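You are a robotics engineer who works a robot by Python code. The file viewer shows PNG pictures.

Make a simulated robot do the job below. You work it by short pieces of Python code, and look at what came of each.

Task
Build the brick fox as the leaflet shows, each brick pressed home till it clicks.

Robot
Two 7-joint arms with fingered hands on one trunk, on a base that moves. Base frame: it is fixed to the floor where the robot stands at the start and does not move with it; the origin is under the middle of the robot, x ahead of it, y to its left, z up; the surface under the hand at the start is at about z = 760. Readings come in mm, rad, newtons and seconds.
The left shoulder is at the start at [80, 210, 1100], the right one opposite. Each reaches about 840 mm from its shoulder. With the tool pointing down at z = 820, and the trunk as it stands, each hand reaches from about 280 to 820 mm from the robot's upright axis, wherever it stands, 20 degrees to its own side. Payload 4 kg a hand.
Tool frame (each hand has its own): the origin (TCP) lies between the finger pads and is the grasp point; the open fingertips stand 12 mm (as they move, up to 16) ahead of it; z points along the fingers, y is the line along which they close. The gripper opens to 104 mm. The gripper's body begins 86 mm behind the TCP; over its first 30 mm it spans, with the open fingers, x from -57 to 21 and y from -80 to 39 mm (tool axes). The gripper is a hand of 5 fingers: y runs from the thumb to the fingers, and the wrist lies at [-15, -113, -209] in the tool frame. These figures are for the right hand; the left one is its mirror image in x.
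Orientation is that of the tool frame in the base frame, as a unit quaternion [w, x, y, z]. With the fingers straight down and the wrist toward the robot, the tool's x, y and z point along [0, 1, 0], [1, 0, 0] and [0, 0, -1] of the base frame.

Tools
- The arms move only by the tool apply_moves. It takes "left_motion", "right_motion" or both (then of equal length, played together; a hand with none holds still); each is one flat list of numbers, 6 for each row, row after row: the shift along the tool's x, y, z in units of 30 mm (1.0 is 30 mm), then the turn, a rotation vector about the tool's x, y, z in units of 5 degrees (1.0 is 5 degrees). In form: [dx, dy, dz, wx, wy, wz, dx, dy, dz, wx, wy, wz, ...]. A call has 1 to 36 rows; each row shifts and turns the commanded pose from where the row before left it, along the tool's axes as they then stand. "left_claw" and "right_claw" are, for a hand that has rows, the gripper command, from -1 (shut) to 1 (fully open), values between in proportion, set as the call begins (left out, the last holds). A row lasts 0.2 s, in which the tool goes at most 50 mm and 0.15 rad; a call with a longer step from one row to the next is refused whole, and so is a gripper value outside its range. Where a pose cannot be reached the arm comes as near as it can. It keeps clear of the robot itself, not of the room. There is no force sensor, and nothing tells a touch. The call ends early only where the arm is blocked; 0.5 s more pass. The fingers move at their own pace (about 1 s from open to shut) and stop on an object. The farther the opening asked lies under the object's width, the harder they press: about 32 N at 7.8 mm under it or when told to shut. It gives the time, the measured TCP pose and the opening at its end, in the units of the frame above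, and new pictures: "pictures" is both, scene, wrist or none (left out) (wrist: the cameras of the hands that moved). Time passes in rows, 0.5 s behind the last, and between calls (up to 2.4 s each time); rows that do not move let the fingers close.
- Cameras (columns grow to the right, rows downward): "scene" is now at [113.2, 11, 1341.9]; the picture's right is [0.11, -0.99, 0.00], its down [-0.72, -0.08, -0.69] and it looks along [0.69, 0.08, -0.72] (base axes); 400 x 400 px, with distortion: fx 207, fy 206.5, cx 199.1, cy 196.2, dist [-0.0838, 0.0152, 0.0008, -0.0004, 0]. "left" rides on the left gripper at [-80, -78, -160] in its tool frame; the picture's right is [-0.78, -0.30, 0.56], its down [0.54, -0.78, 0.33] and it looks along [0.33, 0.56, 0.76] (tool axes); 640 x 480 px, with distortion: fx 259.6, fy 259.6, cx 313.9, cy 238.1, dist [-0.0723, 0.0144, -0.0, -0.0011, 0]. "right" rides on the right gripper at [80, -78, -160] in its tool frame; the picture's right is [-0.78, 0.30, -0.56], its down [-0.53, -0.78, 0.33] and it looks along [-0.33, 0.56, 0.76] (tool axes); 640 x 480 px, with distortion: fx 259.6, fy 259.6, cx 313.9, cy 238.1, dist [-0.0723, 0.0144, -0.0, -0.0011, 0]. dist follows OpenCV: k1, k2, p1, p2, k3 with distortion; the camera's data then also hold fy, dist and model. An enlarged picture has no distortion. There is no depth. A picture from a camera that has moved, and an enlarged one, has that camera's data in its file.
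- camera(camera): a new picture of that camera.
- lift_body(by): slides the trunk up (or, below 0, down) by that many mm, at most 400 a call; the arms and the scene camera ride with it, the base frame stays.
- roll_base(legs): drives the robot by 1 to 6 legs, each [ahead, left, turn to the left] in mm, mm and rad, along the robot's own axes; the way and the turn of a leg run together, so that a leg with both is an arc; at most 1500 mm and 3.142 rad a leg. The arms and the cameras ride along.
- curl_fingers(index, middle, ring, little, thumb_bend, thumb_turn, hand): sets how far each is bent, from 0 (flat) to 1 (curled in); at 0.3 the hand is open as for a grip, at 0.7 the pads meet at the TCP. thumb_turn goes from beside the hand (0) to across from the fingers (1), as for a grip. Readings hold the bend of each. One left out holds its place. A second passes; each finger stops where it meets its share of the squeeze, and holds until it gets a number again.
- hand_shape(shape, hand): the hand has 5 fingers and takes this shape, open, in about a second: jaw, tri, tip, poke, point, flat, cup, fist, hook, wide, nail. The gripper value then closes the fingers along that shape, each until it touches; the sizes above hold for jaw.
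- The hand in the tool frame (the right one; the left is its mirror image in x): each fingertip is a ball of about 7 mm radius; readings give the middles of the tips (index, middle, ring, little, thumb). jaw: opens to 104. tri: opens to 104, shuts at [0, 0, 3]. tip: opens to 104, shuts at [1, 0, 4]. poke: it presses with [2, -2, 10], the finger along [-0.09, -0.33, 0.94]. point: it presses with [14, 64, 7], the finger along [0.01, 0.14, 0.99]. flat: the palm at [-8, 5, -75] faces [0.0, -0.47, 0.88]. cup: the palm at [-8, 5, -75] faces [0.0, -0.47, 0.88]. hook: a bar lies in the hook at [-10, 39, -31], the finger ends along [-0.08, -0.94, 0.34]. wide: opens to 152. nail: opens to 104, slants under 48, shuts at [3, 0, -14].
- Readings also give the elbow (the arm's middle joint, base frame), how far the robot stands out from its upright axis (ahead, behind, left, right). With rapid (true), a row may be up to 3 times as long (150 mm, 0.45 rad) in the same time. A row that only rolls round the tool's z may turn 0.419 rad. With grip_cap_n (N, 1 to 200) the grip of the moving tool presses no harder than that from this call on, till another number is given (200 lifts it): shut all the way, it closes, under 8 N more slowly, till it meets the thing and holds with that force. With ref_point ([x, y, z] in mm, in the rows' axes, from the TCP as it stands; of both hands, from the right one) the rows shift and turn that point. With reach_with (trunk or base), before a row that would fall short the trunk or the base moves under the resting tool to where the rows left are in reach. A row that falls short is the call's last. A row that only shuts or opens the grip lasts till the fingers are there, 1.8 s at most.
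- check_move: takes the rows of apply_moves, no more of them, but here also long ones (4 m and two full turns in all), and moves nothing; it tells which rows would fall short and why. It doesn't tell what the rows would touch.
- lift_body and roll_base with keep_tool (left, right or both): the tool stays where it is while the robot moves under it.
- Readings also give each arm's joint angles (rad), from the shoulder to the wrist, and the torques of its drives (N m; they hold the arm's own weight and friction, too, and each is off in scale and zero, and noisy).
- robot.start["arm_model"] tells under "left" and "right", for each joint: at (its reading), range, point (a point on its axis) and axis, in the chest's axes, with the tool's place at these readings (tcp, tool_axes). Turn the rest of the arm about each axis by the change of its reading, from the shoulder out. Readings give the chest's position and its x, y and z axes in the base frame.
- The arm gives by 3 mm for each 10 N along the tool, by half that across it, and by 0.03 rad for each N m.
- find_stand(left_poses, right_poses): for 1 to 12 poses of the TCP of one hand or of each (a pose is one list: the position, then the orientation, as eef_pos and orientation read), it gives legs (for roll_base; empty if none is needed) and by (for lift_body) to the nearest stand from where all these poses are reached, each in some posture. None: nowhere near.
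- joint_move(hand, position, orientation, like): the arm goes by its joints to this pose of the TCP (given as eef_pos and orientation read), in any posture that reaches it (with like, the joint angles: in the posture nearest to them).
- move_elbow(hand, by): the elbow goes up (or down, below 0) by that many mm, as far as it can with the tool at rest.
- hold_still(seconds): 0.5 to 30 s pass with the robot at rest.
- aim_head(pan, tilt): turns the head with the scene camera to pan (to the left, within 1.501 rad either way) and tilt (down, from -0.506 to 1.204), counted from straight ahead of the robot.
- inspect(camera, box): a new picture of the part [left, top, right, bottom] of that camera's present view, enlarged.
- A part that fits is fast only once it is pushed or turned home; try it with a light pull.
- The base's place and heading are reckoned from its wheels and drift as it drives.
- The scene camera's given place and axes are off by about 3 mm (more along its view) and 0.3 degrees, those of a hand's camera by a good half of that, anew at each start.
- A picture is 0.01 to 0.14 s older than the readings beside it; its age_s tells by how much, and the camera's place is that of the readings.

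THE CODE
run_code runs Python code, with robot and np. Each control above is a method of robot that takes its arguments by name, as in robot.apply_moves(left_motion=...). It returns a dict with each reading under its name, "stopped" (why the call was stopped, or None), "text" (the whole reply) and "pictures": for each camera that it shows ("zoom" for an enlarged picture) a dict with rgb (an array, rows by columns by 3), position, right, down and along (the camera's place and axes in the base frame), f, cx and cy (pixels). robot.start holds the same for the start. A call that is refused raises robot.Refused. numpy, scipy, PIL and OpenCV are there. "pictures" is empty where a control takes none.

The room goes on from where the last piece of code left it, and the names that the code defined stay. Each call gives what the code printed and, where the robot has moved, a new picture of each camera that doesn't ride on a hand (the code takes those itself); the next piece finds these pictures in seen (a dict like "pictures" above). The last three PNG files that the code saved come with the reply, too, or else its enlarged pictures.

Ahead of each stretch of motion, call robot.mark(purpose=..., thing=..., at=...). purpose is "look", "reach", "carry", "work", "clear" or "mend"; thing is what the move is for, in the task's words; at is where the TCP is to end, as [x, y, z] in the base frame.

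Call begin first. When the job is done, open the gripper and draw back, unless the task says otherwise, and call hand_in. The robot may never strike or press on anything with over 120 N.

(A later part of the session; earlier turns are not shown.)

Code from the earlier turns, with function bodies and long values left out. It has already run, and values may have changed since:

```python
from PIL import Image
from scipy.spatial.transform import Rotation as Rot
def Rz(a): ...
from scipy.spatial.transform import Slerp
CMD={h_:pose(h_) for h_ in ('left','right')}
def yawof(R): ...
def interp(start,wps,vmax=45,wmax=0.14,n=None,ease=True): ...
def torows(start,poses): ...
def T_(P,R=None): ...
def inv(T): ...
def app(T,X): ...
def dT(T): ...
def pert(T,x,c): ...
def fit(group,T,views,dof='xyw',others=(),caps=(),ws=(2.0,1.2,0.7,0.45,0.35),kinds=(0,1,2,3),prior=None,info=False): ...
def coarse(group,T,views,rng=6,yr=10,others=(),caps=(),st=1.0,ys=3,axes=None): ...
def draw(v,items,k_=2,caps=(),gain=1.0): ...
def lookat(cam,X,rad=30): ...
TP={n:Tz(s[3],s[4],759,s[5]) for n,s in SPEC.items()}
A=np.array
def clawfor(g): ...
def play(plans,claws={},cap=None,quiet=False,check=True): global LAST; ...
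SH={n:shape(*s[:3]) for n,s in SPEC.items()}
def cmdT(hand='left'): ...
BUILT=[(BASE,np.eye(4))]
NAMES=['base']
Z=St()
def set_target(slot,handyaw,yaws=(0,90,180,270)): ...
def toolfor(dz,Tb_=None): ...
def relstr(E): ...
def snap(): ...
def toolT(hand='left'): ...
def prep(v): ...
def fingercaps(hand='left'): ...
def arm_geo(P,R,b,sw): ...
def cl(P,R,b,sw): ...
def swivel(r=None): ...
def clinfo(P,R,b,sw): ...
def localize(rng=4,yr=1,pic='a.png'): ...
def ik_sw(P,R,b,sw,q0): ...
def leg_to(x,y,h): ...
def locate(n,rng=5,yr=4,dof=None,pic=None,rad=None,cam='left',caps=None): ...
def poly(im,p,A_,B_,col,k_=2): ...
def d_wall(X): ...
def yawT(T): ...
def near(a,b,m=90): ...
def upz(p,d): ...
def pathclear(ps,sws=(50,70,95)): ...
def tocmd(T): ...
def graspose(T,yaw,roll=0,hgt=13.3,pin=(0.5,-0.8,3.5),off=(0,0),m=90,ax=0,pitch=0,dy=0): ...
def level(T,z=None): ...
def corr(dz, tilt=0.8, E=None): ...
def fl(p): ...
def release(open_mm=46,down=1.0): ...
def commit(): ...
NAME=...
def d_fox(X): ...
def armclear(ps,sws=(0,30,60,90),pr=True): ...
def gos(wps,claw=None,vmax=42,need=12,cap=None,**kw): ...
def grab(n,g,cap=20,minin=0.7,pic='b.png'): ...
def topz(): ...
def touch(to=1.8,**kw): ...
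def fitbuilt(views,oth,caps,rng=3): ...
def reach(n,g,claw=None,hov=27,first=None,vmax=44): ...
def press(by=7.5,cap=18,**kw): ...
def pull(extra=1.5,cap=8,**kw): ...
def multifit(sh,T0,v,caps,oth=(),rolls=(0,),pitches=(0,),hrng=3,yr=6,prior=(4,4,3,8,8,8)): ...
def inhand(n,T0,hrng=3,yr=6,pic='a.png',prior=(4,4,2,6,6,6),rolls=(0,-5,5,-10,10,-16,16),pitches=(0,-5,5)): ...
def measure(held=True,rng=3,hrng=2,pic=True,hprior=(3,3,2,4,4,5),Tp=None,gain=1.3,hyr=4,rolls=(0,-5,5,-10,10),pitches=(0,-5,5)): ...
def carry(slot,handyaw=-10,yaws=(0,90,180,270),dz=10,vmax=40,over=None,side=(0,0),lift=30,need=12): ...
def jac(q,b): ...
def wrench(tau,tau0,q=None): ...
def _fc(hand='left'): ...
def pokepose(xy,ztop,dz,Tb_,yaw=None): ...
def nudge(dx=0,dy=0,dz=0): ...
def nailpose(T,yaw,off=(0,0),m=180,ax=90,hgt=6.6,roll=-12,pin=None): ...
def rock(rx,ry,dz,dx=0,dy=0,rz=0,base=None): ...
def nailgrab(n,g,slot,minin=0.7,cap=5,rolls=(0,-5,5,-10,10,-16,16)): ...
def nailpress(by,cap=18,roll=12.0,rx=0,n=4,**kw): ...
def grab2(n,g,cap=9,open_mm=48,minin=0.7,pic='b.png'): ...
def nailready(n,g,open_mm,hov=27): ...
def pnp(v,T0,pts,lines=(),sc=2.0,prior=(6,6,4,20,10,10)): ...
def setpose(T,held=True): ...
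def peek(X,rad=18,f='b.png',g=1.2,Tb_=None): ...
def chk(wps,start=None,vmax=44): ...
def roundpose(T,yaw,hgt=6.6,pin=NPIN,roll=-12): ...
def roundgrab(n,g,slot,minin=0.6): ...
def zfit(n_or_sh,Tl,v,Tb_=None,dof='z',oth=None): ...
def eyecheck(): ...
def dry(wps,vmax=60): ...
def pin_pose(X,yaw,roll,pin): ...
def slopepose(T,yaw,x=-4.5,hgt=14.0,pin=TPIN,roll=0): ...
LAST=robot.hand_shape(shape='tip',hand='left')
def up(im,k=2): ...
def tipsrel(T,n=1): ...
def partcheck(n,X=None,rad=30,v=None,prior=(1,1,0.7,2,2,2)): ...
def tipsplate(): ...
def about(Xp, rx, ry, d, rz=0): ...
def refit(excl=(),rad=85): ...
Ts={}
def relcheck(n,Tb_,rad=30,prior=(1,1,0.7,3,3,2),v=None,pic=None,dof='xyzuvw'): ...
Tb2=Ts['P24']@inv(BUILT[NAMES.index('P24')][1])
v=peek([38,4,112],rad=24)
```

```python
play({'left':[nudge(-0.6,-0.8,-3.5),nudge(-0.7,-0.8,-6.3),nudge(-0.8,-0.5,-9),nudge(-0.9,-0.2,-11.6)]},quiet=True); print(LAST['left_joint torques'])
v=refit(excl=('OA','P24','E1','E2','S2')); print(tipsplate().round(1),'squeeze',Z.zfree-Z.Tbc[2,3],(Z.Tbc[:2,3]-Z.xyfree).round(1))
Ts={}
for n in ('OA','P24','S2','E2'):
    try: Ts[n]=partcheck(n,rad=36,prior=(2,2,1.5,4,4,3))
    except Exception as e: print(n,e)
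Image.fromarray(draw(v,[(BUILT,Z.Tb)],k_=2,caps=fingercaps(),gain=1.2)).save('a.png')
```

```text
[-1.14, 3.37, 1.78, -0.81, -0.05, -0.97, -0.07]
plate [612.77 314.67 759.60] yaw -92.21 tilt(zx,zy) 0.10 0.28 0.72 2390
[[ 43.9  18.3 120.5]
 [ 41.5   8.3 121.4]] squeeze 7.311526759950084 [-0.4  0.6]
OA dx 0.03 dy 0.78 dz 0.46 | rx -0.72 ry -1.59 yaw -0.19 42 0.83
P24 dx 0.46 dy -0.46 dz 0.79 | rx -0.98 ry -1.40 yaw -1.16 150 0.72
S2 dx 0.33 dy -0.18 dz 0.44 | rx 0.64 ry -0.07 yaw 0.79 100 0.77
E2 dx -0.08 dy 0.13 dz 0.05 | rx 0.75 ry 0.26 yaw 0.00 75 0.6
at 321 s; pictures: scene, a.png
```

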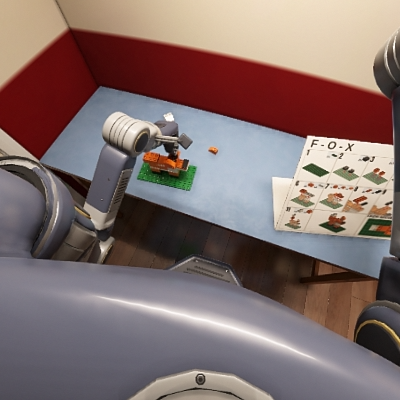

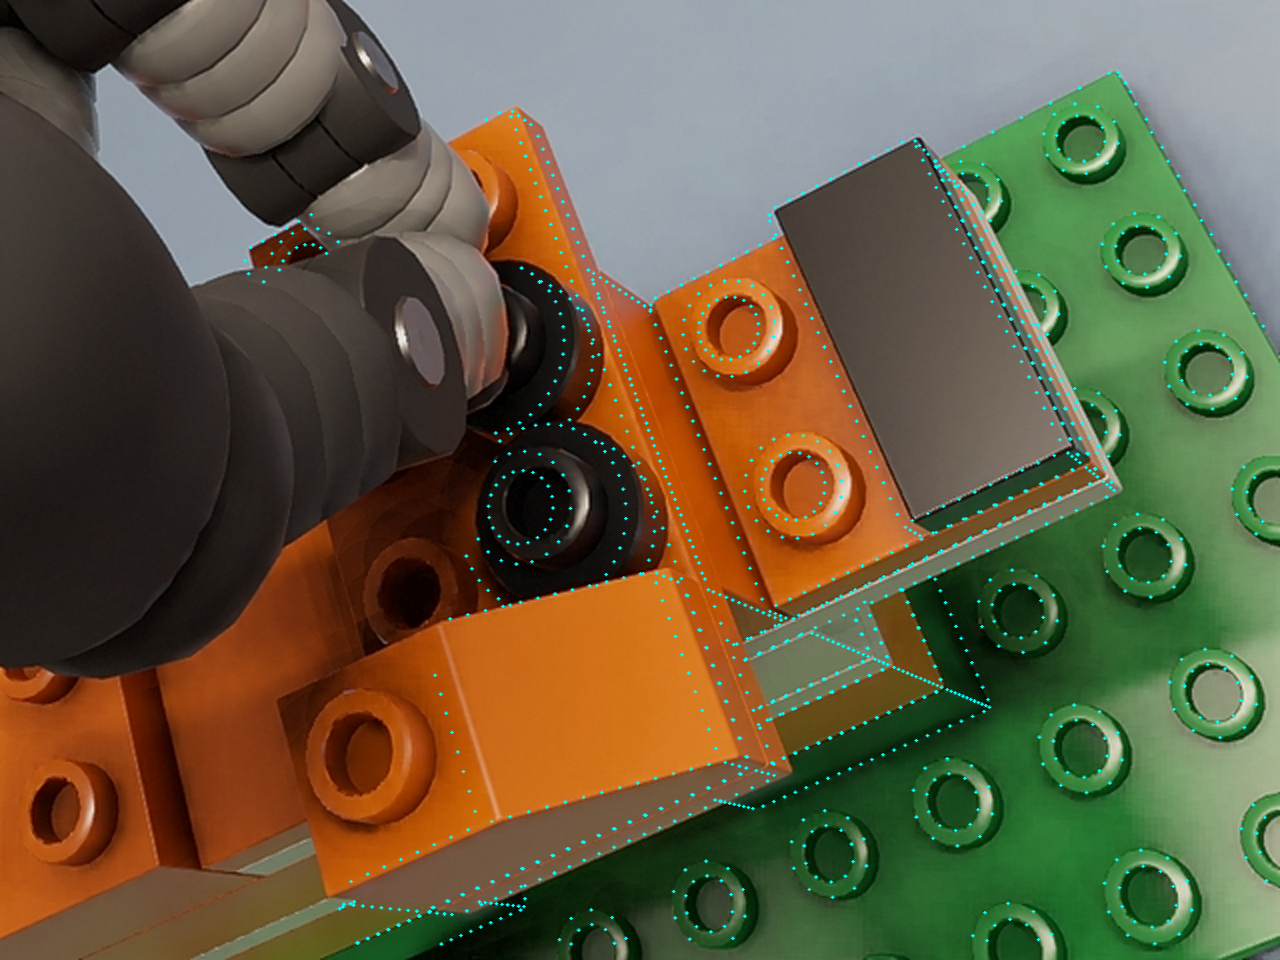

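```python
def refit(excl=(),rad=85,X1=(45,0,85),T0=None,rng=3):
    snap(); top=max(Tl[2,3]+s['h'] for s,Tl in BUILT); T0=Z.tT@inv(cmdT())@Z.Tb0 if T0 is None else T0
    v2=lookat('left',Z.Tb0[:3,3]+[0,0,top*0.5],rad); v1=lookat('left',app(Z.Tb0,X1),45); caps=fingercaps()
    grp=[B for B,n in zip(BUILT,NAMES) if n not in excl]; best=None
    for tx,ty in ((0,0),(0.5,0),(-0.5,0),(0,0.5),(0,-0.5)):
        T=pert(level(T0,T0[2,3]),[0,0,0,tx,ty,0],T0[:3,3]); oth=[(s,T@Tl) for (s,Tl),n in zip(BUILT,NAMES) if n in excl]
        T=coarse(grp,T,[v2],rng=rng,yr=1,ys=1,others=oth,caps=caps,st=0.75); oth=[(s,T@Tl) for (s,Tl),n in zip(BUILT,NAMES) if n in excl]
        T=fit(grp,T,[v2,v1],'xyzuvw',others=oth,caps=caps,prior=(9,9,9,2,2,2),ws=(1.3,1.3,1.0,0.8,0.6,0.45,0.35,0.3))
        if best is None or fit.q['inl']>best[0]: best=(fit.q['inl'],T,fit.q['n'])
        if best[0]>0.86: break
    T=best[1]; Z.Tb=T; Z.Tbc=cmdT()@inv(Z.tT)@T; print('plate',dT(T),best[0],best[2]); return v1
v=refit(excl=('OA','P24','E1','E2','S2'),T0=Z.Tb)
for n in ('P22','OA','P24','S2','E2'):
    try: Ts[n]=partcheck(n,rad=36,prior=(2,2,1.5,4,4,3))
    except Exception as e: print(n,e)
Image.fromarray(draw(v,[(BUILT,Z.Tb)],k_=2,caps=fingercaps(),gain=1.2)).save('a.png')
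```

```text
plate [612.81 314.88 759.43] yaw -92.09 tilt(zx,zy) 0.07 -0.26 0.86 2380
P22 dx -0.02 dy 0.05 dz -0.22 | rx 0.01 ry 0.09 yaw 0.18 208 1.0
OA dx -0.14 dy -0.15 dz 0.16 | rx 0.09 ry 0.46 yaw 0.28 48 0.96
P24 dx 0.19 dy -0.44 dz 0.74 | rx -0.55 ry 1.54 yaw 0.23 151 0.94
S2 dx 0.52 dy -0.36 dz 0.64 | rx 0.44 ry 0.04 yaw 0.36 108 0.93
E2 dx 0.32 dy -0.23 dz -0.07 | rx 0.00 ry 1.10 yaw 0.00 82 0.96
at 321 s; pictures: a.png
```

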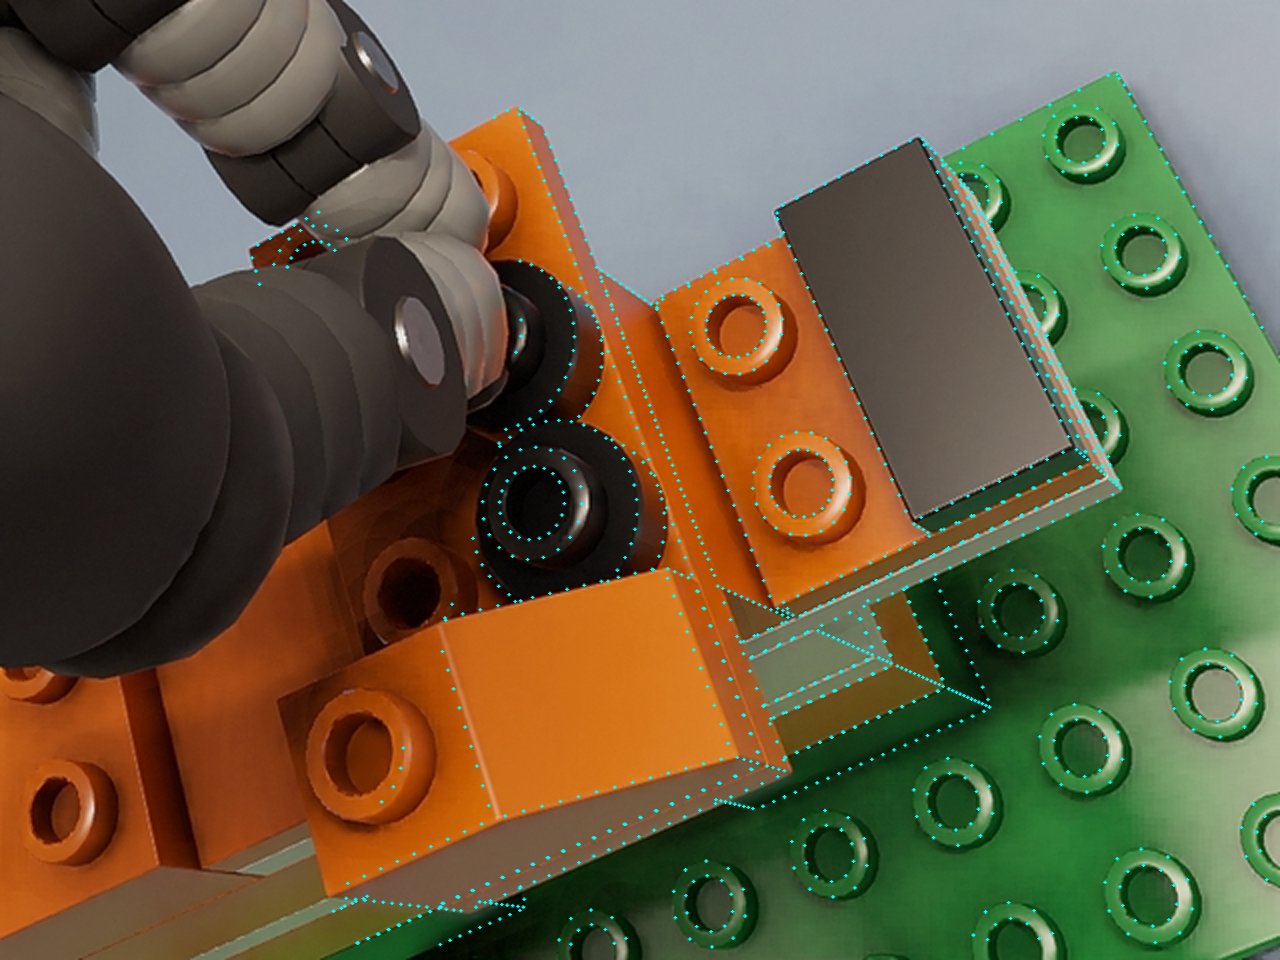

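```python
play({'left':[nudge(0,0,3.5),nudge(0,0,8),nudge(0,0,17)]},quiet=True); print(LAST['left_joint torques'])
v=refit(excl=('OA','P24','E1','E2','S2'))
def groupcheck(names,X,rad=40,pic=None,prior=(2,2,2,3,3,2),dof='xyzuvw',pivot=None):
    v=lookat('left',app(Z.Tb,X),rad); caps=fingercaps(); T0=T_(X if pivot is None else pivot)
    grp=[(s,inv(T0)@Tl) for (s,Tl),n in zip(BUILT,NAMES) if n in names]; oth=[(s,Z.Tb@Tl) for (s,Tl),n in zip(BUILT,NAMES) if n not in names]
    T=fit(grp,Z.Tb@T0,[v],dof,others=oth,caps=caps,prior=prior,ws=(1.2,0.9,0.6,0.4,0.3,0.3)); print(names,relstr(inv(Z.Tb@T0)@T),fit.q)
    if pic: Image.fromarray(draw(v,[(grp,T)],k_=2,caps=caps,gain=1.2)).save(pic)
    return T
HEAD=('OA','P24','E1','E2','S2')
groupcheck(HEAD,[32,-4,100],pivot=[32,0,76.8]); groupcheck(HEAD,[32,-4,100],pivot=[32,0,76.8],dof='zuv',pic='a.png')
for n in ('P22','OA','P24','S2','E2'):
    try: Ts[n]=partcheck(n,rad=36,prior=(2,2,1.5,4,4,3))
    except Exception as e: print(n,e)
print(tipsplate().round(1))
v=peek([30,-12,88],rad=26)
```

```text
[-0.71, 4.55, 3.18, 4.61, -0.15, 0.86, 0.19]
plate [614.18 316.23 760.93] yaw -92.06 tilt(zx,zy) -0.00 -0.33 0.84 2417
('OA', 'P24', 'E1', 'E2', 'S2') dx -0.02 dy -0.37 dz 0.46 | rx 0.10 ry 0.79 yaw 0.41 {'n': 540, 'inl': 0.93, 'med': 0.057, 'sd': [0.13, 0.1, 0.25, 0.19, 0.13, 0.09]}
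('OA', 'P24', 'E1', 'E2', 'S2') dx -0.00 dy -0.00 dz 0.04 | rx 0.43 ry 0.55 yaw 0.00 {'n': 543, 'inl': 0.93, 'med': 0.082, 'sd': [0.2, 0.11, 0.09]}
P22 dx -0.01 dy 0.01 dz -0.08 | rx 0.64 ry 0.18 yaw 0.04 208 1.0
OA dx -0.13 dy -0.16 dz 0.07 | rx -0.06 ry 0.38 yaw 0.36 49 0.9
P24 dx 0.15 dy -0.34 dz 0.43 | rx -0.19 ry 0.87 yaw 0.26 171 0.99
S2 dx 0.12 dy -0.14 dz -0.04 | rx 0.60 ry 1.21 yaw 0.40 151 0.94
E2 dx 0.20 dy -0.24 dz -0.20 | rx -0.38 ry 1.10 yaw -0.00 86 0.98
[[ 41.   17.9 130.6]
 [ 40.3   8.6 131.4]]
at 322 s; pictures: scene, a.png, b.png
```

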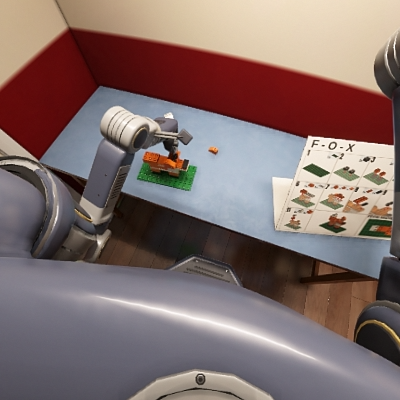

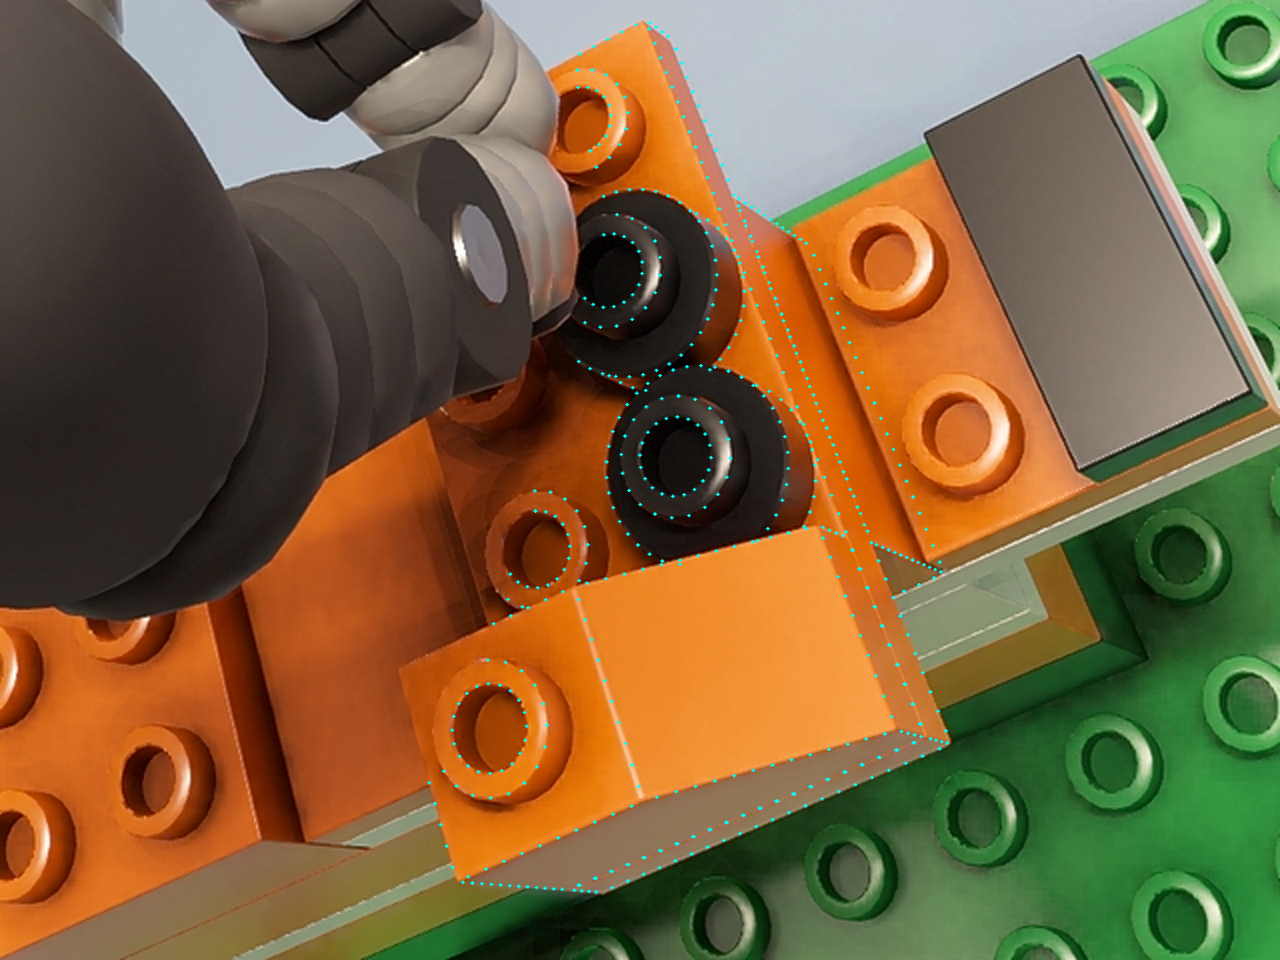

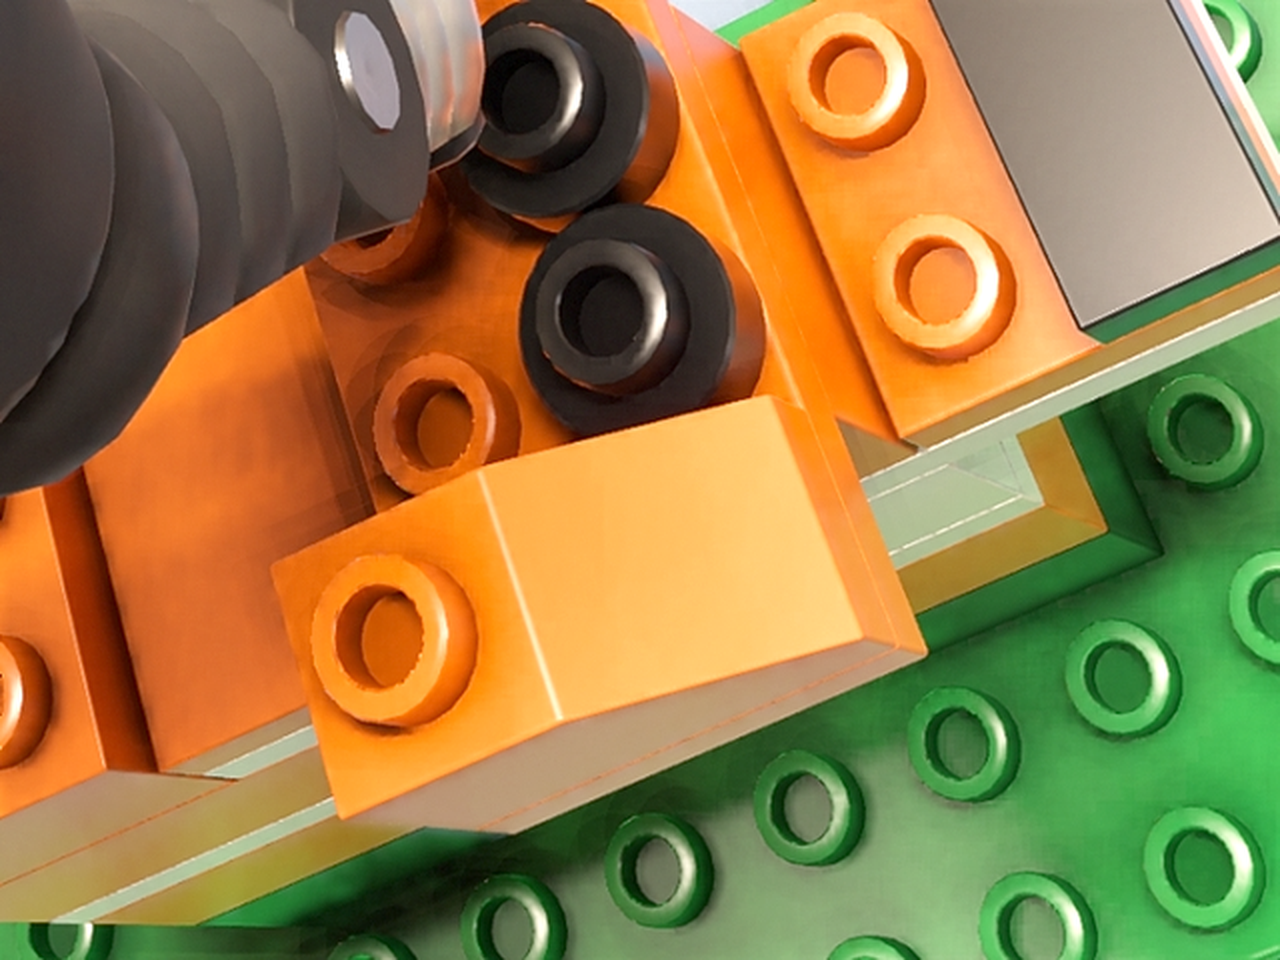

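```python
Z.Tb0=level(Z.Tbc,759.7); print(dT(Z.Tb0))
g=slopepose(TP['S1'],-22,x=-4,hgt=14.5,roll=-8); print(g[0],yawof(g[1]))
robot.mark(purpose='reach',thing=NAME['S1'],at=fl(g[0]))
P0,R0=CMD['left']; sl=Slerp([0,1],Rot.from_matrix([R0,g[1]]))
gos([(P0+[14,-8,10],sl(0.1).as_matrix()),(P0+[70,-66,-10],sl(0.6).as_matrix()),(g[0]+[-5,5,48],g[1]),upz(g,24)],claw=clawfor(31),cap=200,vmax=42,need=20); snap()
TP['S1']=locate('S1',rng=7,yr=8,dof='xyzw',pic='a.png')
```

```text
[614.66 318.09 759.70] yaw -92.28 tilt(zx,zy) 0.00 0.00
[739.71053901 172.09417811 777.79343211] -22.583973177491885
  clear fox/leaflet/wall/left wall [ 41. 185. 131. 161.]
left t 323.7 P [739.8 171.  801.6] yaw -22.4 P-cmd [ 0.1 -1.1 -0.2] rot err [-0.12  0.34  0.17] gap 30.6 stopped None 
   q [0.679, 0.648, -1.131, 1.532, 0.578, -1.14, 0.264] elbow [421.6, 429.9, 923.0] chest z 1169.4
S1 [739.51 174.53 758.70] yaw 68.00 tilt(zx,zy) 0.00 0.00 inl 0.96 n 136 moved [-0.2 -0.8 -0.9]
at 324 s; pictures: scene, a.png
```

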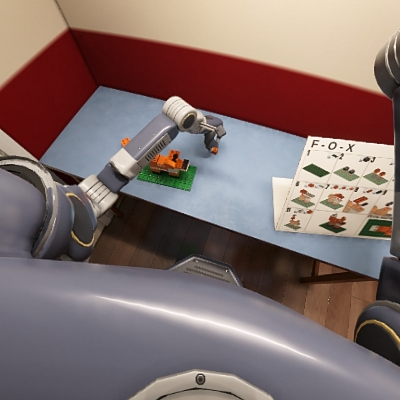

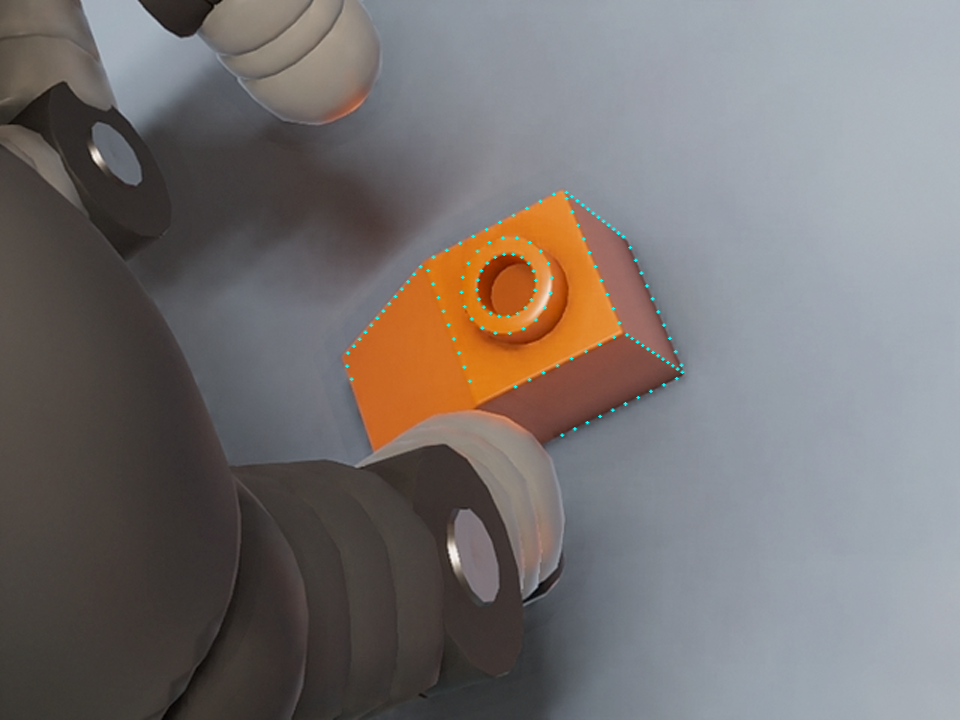

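```python
TPIN=(-0.6,-2.0,3.2)
Tw=tocmd(TP['S1']); g=slopepose(Tw,-22,x=-3.8,hgt=14.6,roll=-8,pin=TPIN); d=CMD['left'][0][2]-g[0][2]
play({'left':[upz(g,d*0.6),upz(g,d*0.18),g]},quiet=True); snap()
TP['S1']=locate('S1',rng=3,yr=2,dof='xyzw',rad=28); tp=tipsrel(TP['S1']); Tw=tocmd(TP['S1'])
assert abs(tp.mean(0)[1])<3 and abs(tp.mean(0)[0]+3.8)<2
play({'left':[g]},{'left':-1},cap=8)
q=inhand('S1',Tw); tp=tipsrel(Z.tT@Z.H)
```

```text
S1 [739.85 174.33 758.99] yaw 68.06 tilt(zx,zy) 0.00 0.00 inl 0.94 n 150 moved [ 0.3 -0.2  0.3]
tips in part frame [[-2.3, -24.4, 11.9], [-2.3, 21.3, 14.7]] mid [-2.3 -1.6 13.3]
left t 326.4 P [740.3 174.  776.6] yaw -21.8 P-cmd [-0.6  0.5  0.6] rot err [-0.2   0.31  0.16] gap 12.7 stopped None 
   q [0.689, 0.602, -1.145, 1.484, 0.55, -1.073, 0.236] elbow [406.4, 423.5, 917.1] chest z 1169.1
  held [740.98 173.54 760.20] yaw 66.78 tilt(zx,zy) 0.88 -0.60 inl 0.97 in tool [ 3.87 -0.16 15.19] tips [[-1.1, 13.7, 4.5], [9.0, -4.2, -52.1], [0.2, -13.2, 2.7]]
tips in part frame [[-3.0, -13.8, 11.5], [-2.0, 13.2, 12.7]] mid [-2.5 -0.3 12.1]
at 326 s; pictures: scene, a.png
```

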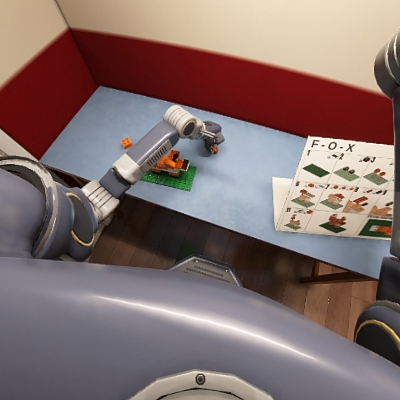

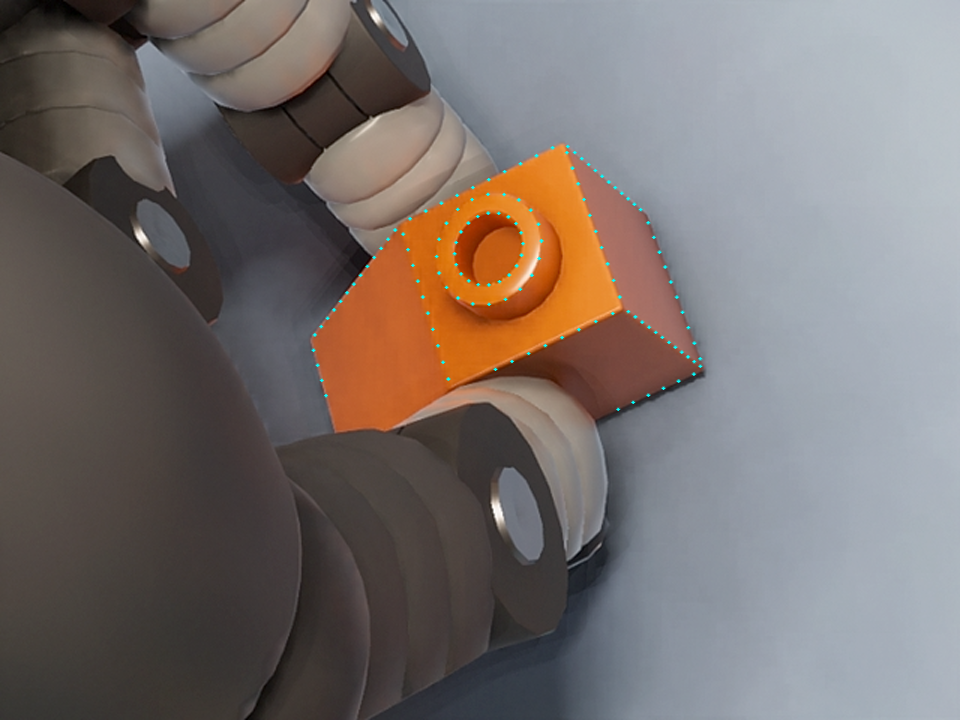

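```python
Tw=cmdT()@Z.H; g=(CMD['left'][0]+level(Tw,0)[:3,:3]@A([-1.3,0,2.6]),CMD['left'][1])
play({'left':[CMD['left'],g]},{'left':clawfor(20)},quiet=True); snap()
TP['S1']=Z.tT@inv(cmdT())@Tw; TP['S1']=level(TP['S1'],759.3); TP['S1']=locate('S1',rng=3,yr=3,dof='xyzw',rad=28); tp=tipsrel(TP['S1']); Tw=tocmd(TP['S1'])
play({'left':[g]},{'left':-1},cap=8)
q=inhand('S1',Tw); tp=tipsrel(Z.tT@Z.H)
```

```text
S1 [740.57 175.14 760.21] yaw 66.23 tilt(zx,zy) 0.00 0.00 inl 0.96 n 141 moved [-0.2 -0.2  0.9]
tips in part frame [[-2.8, -17.4, 15.5], [-3.6, 17.0, 16.7]] mid [-3.2 -0.2 16.1]
left t 328.6 P [740.5 171.  778.8] yaw -21.8 P-cmd [ 0.1 -1.3  0.2] rot err [-0.2   0.31  0.16] gap 12.4 stopped None 
   q [0.686, 0.604, -1.141, 1.489, 0.548, -1.08, 0.241] elbow [408.6, 425.9, 917.3] chest z 1169.1
  held [739.02 173.58 758.72] yaw 66.46 tilt(zx,zy) 0.70 -0.80 inl 0.93 in tool [ 5.47 -1.29 17.78] tips [[-1.2, 11.7, 4.6], [9.1, -4.1, -50.7], [0.6, -13.8, 3.0]]
tips in part frame [[-4.2, -12.9, 14.2], [-2.9, 12.6, 15.2]] mid [-3.5 -0.2 14.7]
at 329 s; pictures: scene, a.png
```

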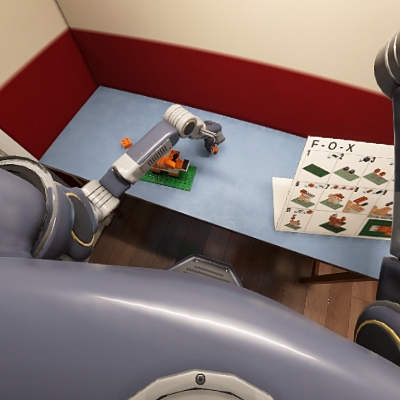

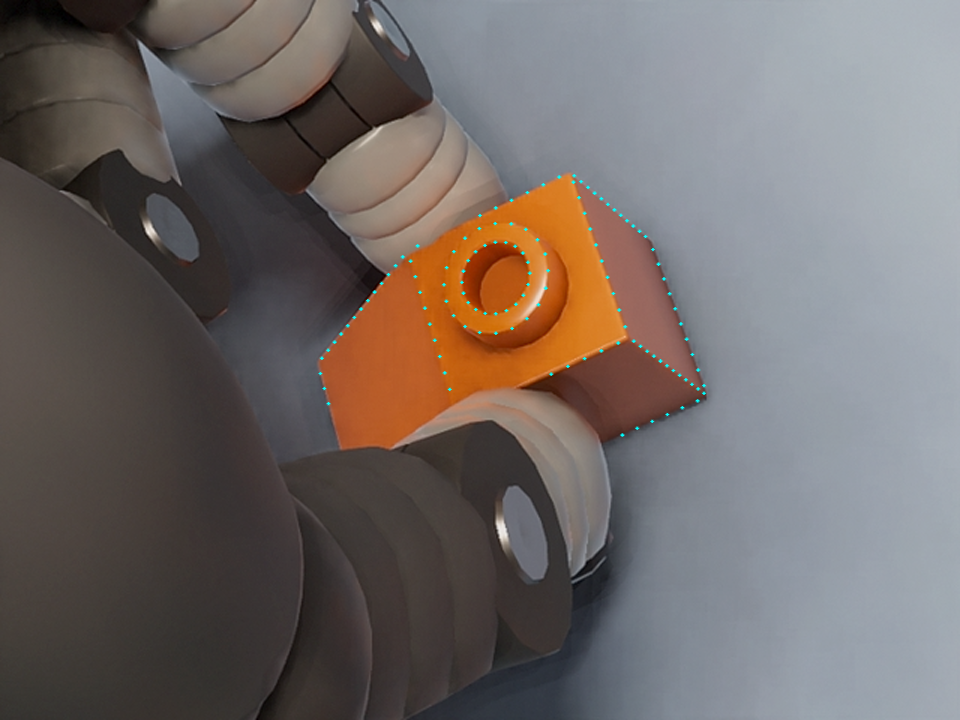

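```python
Z.Tb=Z.Tb0.copy(); set_target('earA',-181,(0,)); h_=toolfor(14,level(Z.Tb0,759.6)@T_([0,1.5,0])); print(h_[0],yawof(h_[1]))
robot.mark(purpose='carry',thing=NAME['S1']+' to its place on the fox',at=fl(toolfor(0,level(Z.Tb0,759.6))[0]))
P0,R0=CMD['left']; sl=Slerp([0,1],Rot.from_matrix([R0,h_[1]])); print([round(yawof(sl(f).as_matrix())) for f in (0,0.25,0.5,0.75,1)])
wp=[(P0+[-2,3,30],sl(0.04).as_matrix()),(A([715,215,865.]),sl(0.35).as_matrix()),(A([678,265,905.]),sl(0.7).as_matrix()),(h_[0]+[7,-2,14],sl(0.97).as_matrix()),h_]
ps=interp(CMD['left'],wp,vmax=40); print(len(ps)); armclear(ps,sws=(30,60,90,120))
print(robot.check_move(left_motion=torows(CMD['left'],ps))['text'][:300])
```

```text
[637.84394987 287.72547922 894.43692755] 179.35746885421202
[-22, -62, -101, -141, 179]
21
  clear fox/leaflet/wall/left wall [ 49. 194. 112. 212.]
every row is in reach
left fingertips at the last pose, as now bent (base frame): [[625.0, 290.0, 891.0], [642.0, 271.0, 943.0], [645.0, 254.0, 947.0], [646.0, 242.0, 953.0], [651.0, 288.0, 892.0]]
at 329 s; pictures: scene
```

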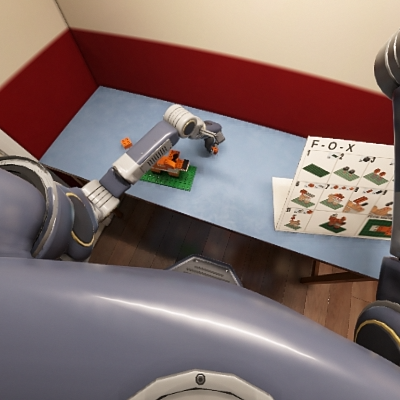

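```python
play({'left':ps})
E=measure(rng=5,hrng=3,hyr=8)
```

```text
left t 333.4 P [637.8 287.2 894.1] yaw 179.4 P-cmd [-0.  -0.5 -0.3] rot err [-0.02  0.37  0.08] gap 11.7 stopped None 
   q [0.482, 1.602, -1.892, 1.162, 2.075, -1.878, -2.349] elbow [554.3, 449.2, 1181.5] chest z 1168.5
  OFFSET dx -4.90 dy 0.05 dz 13.16 | rx 0.11 ry -0.03 yaw -0.94  inl (0.74, 0.98) sd [0.44, 0.22, 0.76]
     slip dx 0.26 dy -0.30 dz -0.41 | rx 0.65 ry -0.19 yaw -0.83 | plate by cmd [616.65 312.47 759.73] yaw -92.18 tilt(zx,zy) -0.54 0.19
at 333 s; pictures: scene, a.png
```

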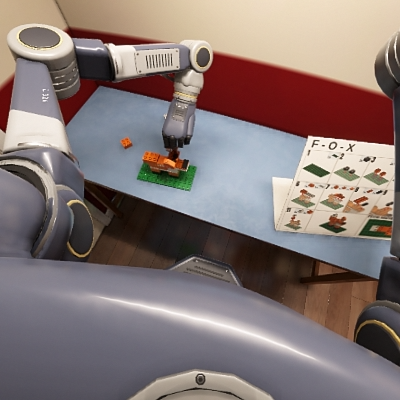

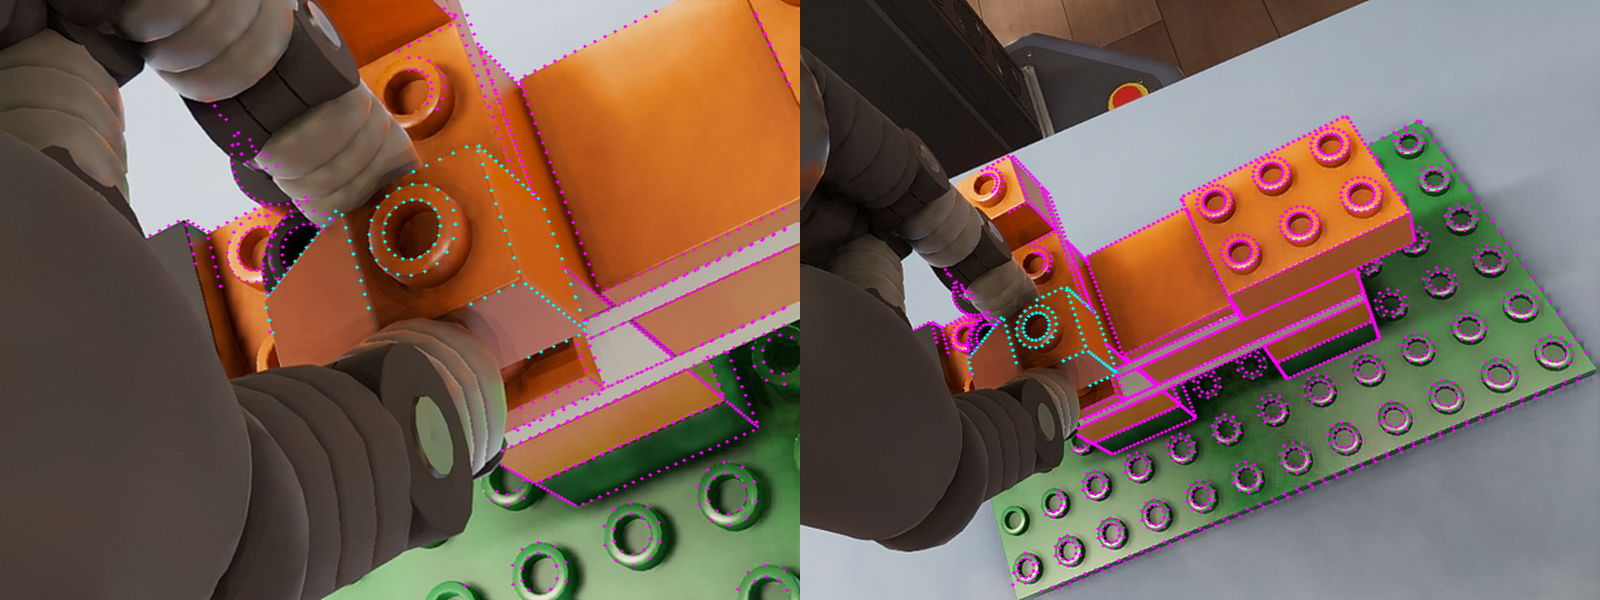

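```python
def measure_head(held=True,pic=True,**kw):
    E=measure(held=held,pic=pic,**kw); X=A([32,0,102.4]); v=lookat('left',app(Z.Tb,[30,4,104]),42); caps=fingercaps(); T0=T_(X)
    grp=[(s,inv(T0)@Tl) for (s,Tl),n in zip(BUILT,NAMES) if n in HEAD]; oth=[(s,Z.Tb@Tl) for (s,Tl),n in zip(BUILT,NAMES) if n not in HEAD]+[(SH[Z.n],Z.Th)]
    T=fit(grp,Z.Tb@T0,[v],'xyzuvw',others=oth,caps=caps,prior=(1,1,0.5,1.5,1.5,1),ws=(1.2,0.9,0.6,0.4,0.3,0.3)); print('  head vs body',relstr(inv(Z.Tb@T0)@T),fit.q['n'],fit.q['inl'])
    Z.Thead=T@inv(T0); Z.E=inv(Z.Thead@T_(Z.Tl[:3,3]))@Z.Th@inv(T_([0,0,0],Z.Tl[:3,:3])); print('  OFFSET vs head',relstr(Z.E)); return Z.E
ey=Rz(np.radians(yawT(Z.Tb0)))@A([0,1.,0])
c1=corr(11.0,tilt=1); c2=corr(7.5,tilt=1)
play({'left':[(c1[0]+0.8*ey,c1[1]),(c2[0]+0.8*ey,c2[1])]},quiet=True); print(LAST['left_joint torques'])
E=measure_head()
```

```text
[-0.24, 13.07, 5.57, 0.14, 0.47, -0.59, 0.16]
  OFFSET dx -0.26 dy 0.88 dz 6.79 | rx -1.02 ry -0.04 yaw 2.18  inl (0.74, 0.93) sd [0.54, 0.26, 0.9]
     slip dx 0.06 dy -0.26 dz -0.22 | rx -0.98 ry 0.02 yaw 2.06 | plate by cmd [616.39 312.35 760.21] yaw -92.30 tilt(zx,zy) -0.58 0.12
  head vs body dx 0.34 dy -0.19 dz -0.13 | rx 0.07 ry 0.53 yaw 0.26 344 0.9
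  OFFSET vs head dx -0.55 dy 1.09 dz 6.89 | rx -1.09 ry -0.57 yaw 1.92
at 334 s; pictures: scene, a.png
```

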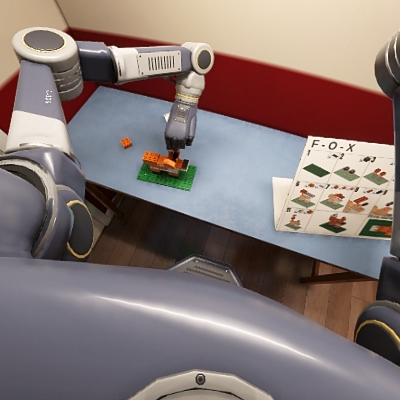

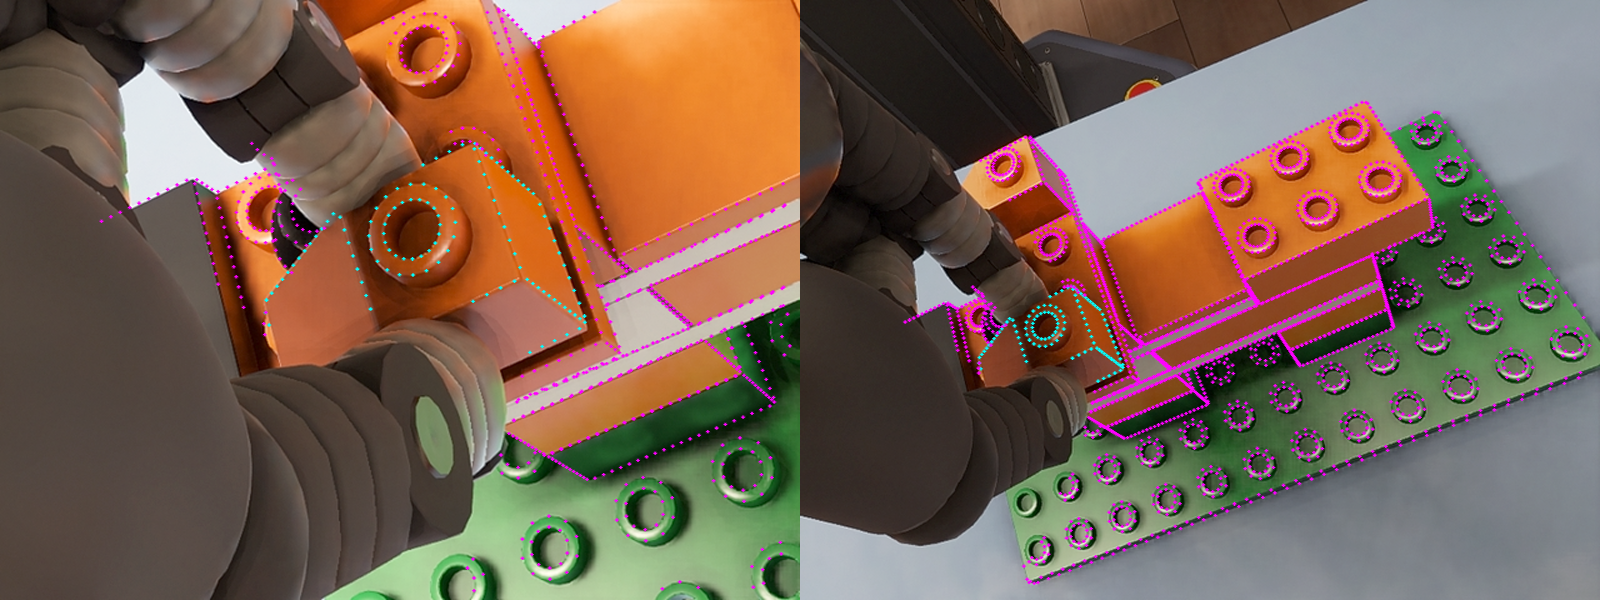

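```python
c1=corr(6.0,tilt=1); c2=corr(4.9,tilt=1)
play({'left':[(c1[0]+0.7*ey,c1[1]),(c2[0]+0.25*ey,c2[1])]},quiet=True); print(LAST['left_joint torques'])
E=measure_head()
v=peek([24,26,106],rad=20)
```

```text
[-0.52, 13.34, 5.48, -0.07, 0.55, -0.59, 0.24]
  OFFSET dx 0.28 dy -0.59 dz 5.61 | rx 0.80 ry -0.08 yaw 0.10  inl (0.75, 0.93) sd [0.53, 0.24, 0.93]
     slip dx 0.05 dy 0.18 dz 0.05 | rx 0.45 ry -0.41 yaw 0.12 | plate by cmd [616.56 312.52 759.67] yaw -92.02 tilt(zx,zy) -0.33 -0.07
  head vs body dx 0.32 dy -0.14 dz -0.11 | rx 0.24 ry 0.70 yaw 0.27 331 0.91
  OFFSET vs head dx 0.01 dy -0.43 dz 5.62 | rx 0.55 ry -0.79 yaw -0.17
at 335 s; pictures: scene, a.png, b.png
```

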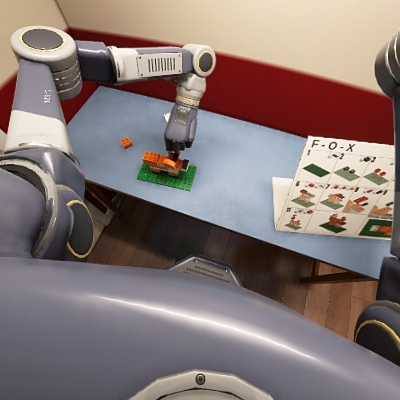

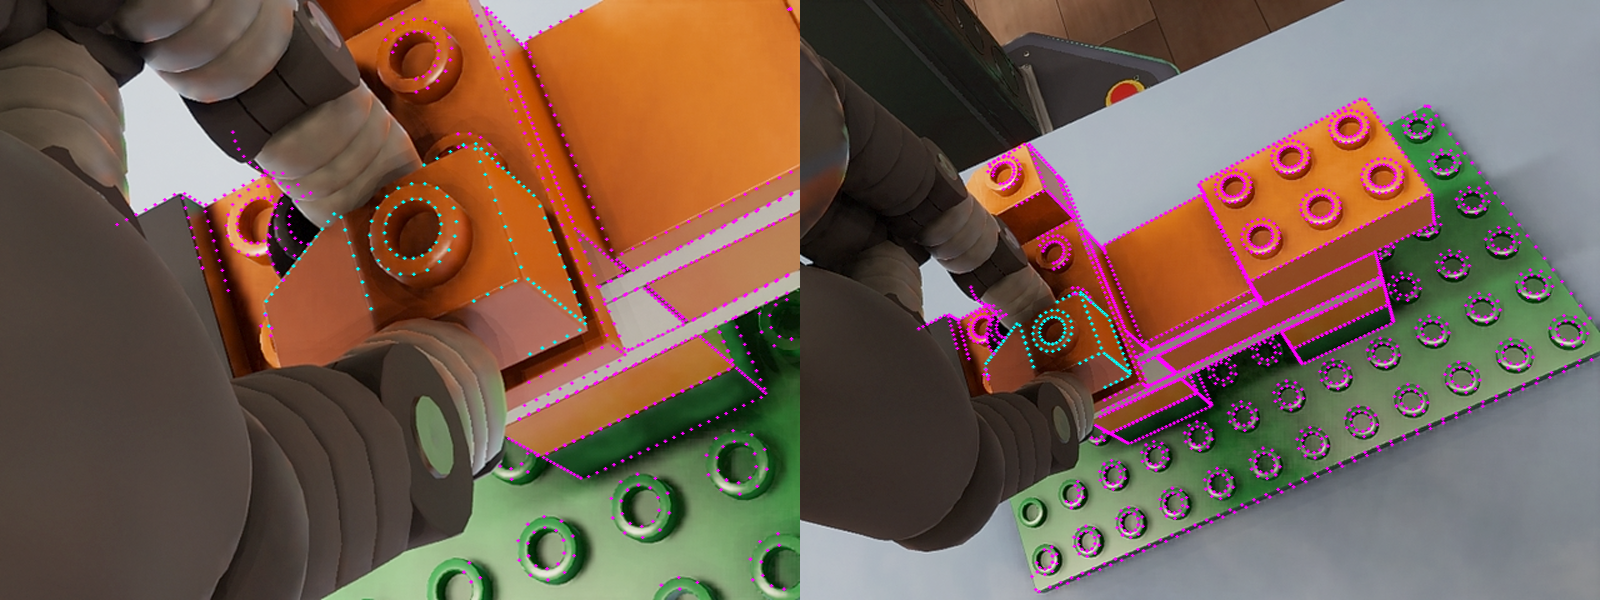

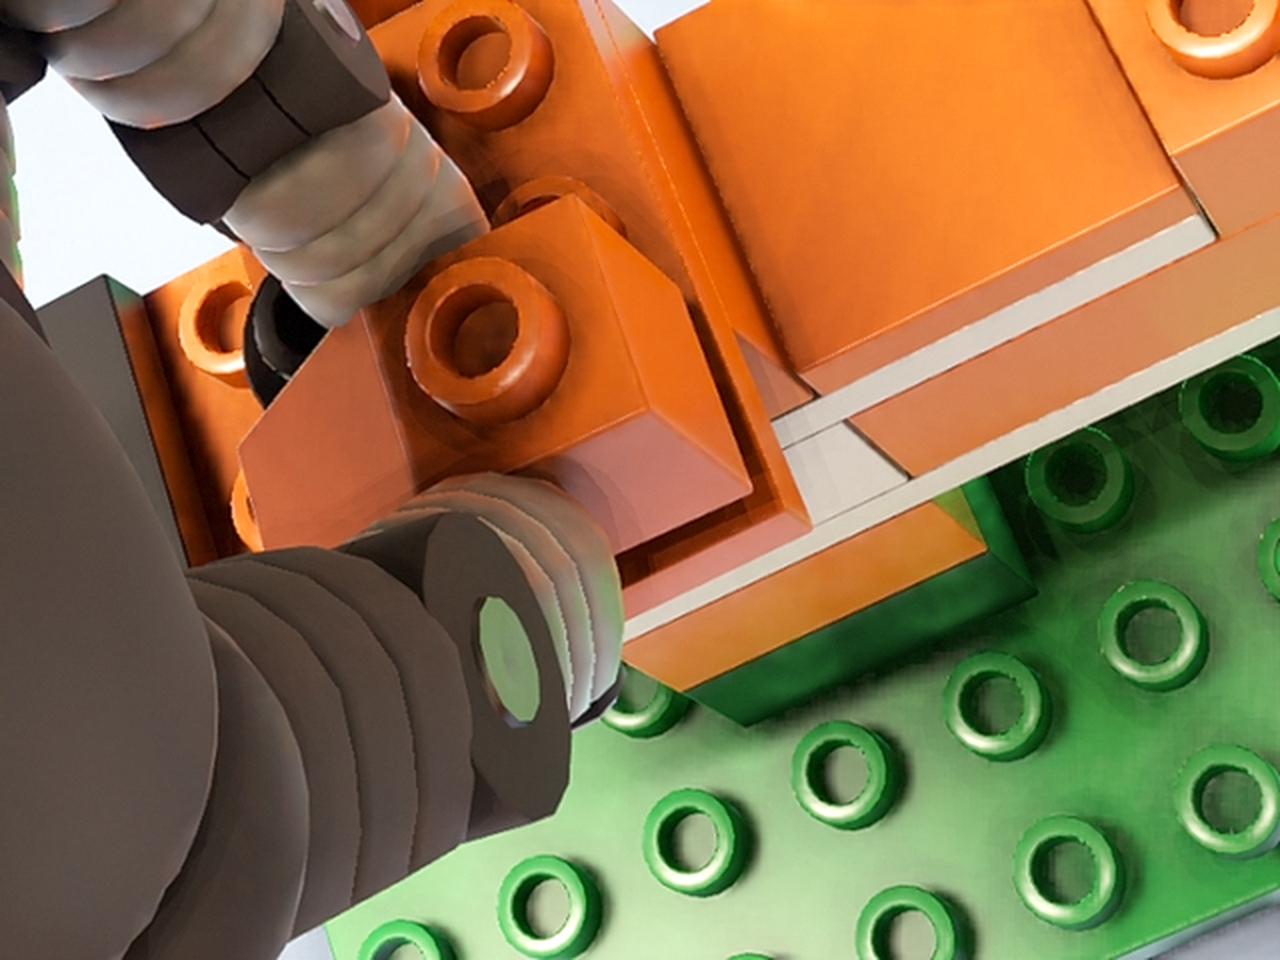

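```python
robot.mark(purpose='work',thing='press '+NAME[Z.n]+' home',at=fl(corr(0)[0])); Z.zfree=Z.Tbc[2,3]+0.2
play({'left':[corr(5.4),corr(4.0),corr(2.3)]},quiet=True); print(LAST['left_joint torques'])
E=measure_head(); print('squeeze',Z.zfree-Z.Tbc[2,3]); tp=tipsrel(Z.Th)
```

```text
[-0.96, 12.34, 5.27, -0.17, 0.46, -0.43, 0.17]
  OFFSET dx 0.31 dy -0.45 dz 2.99 | rx -0.04 ry 0.59 yaw 1.50  inl (0.72, 0.95) sd [0.5, 0.22, 0.85]
     slip dx -0.01 dy -0.12 dz 0.14 | rx -0.06 ry -0.04 yaw 1.04 | plate by cmd [617.46 312.46 758.92] yaw -92.23 tilt(zx,zy) -0.67 0.02
  head vs body dx 0.35 dy -0.20 dz -0.14 | rx -0.07 ry 0.60 yaw 0.24 339 0.94
  OFFSET vs head dx 0.02 dy -0.26 dz 3.17 | rx 0.02 ry -0.02 yaw 1.26
squeeze 0.950498708142959
tips in part frame [[-4.9, -12.2, 14.7], [-3.6, 12.1, 15.9]] mid [-4.2 -0.1 15.3]
at 336 s; pictures: scene, a.png
```

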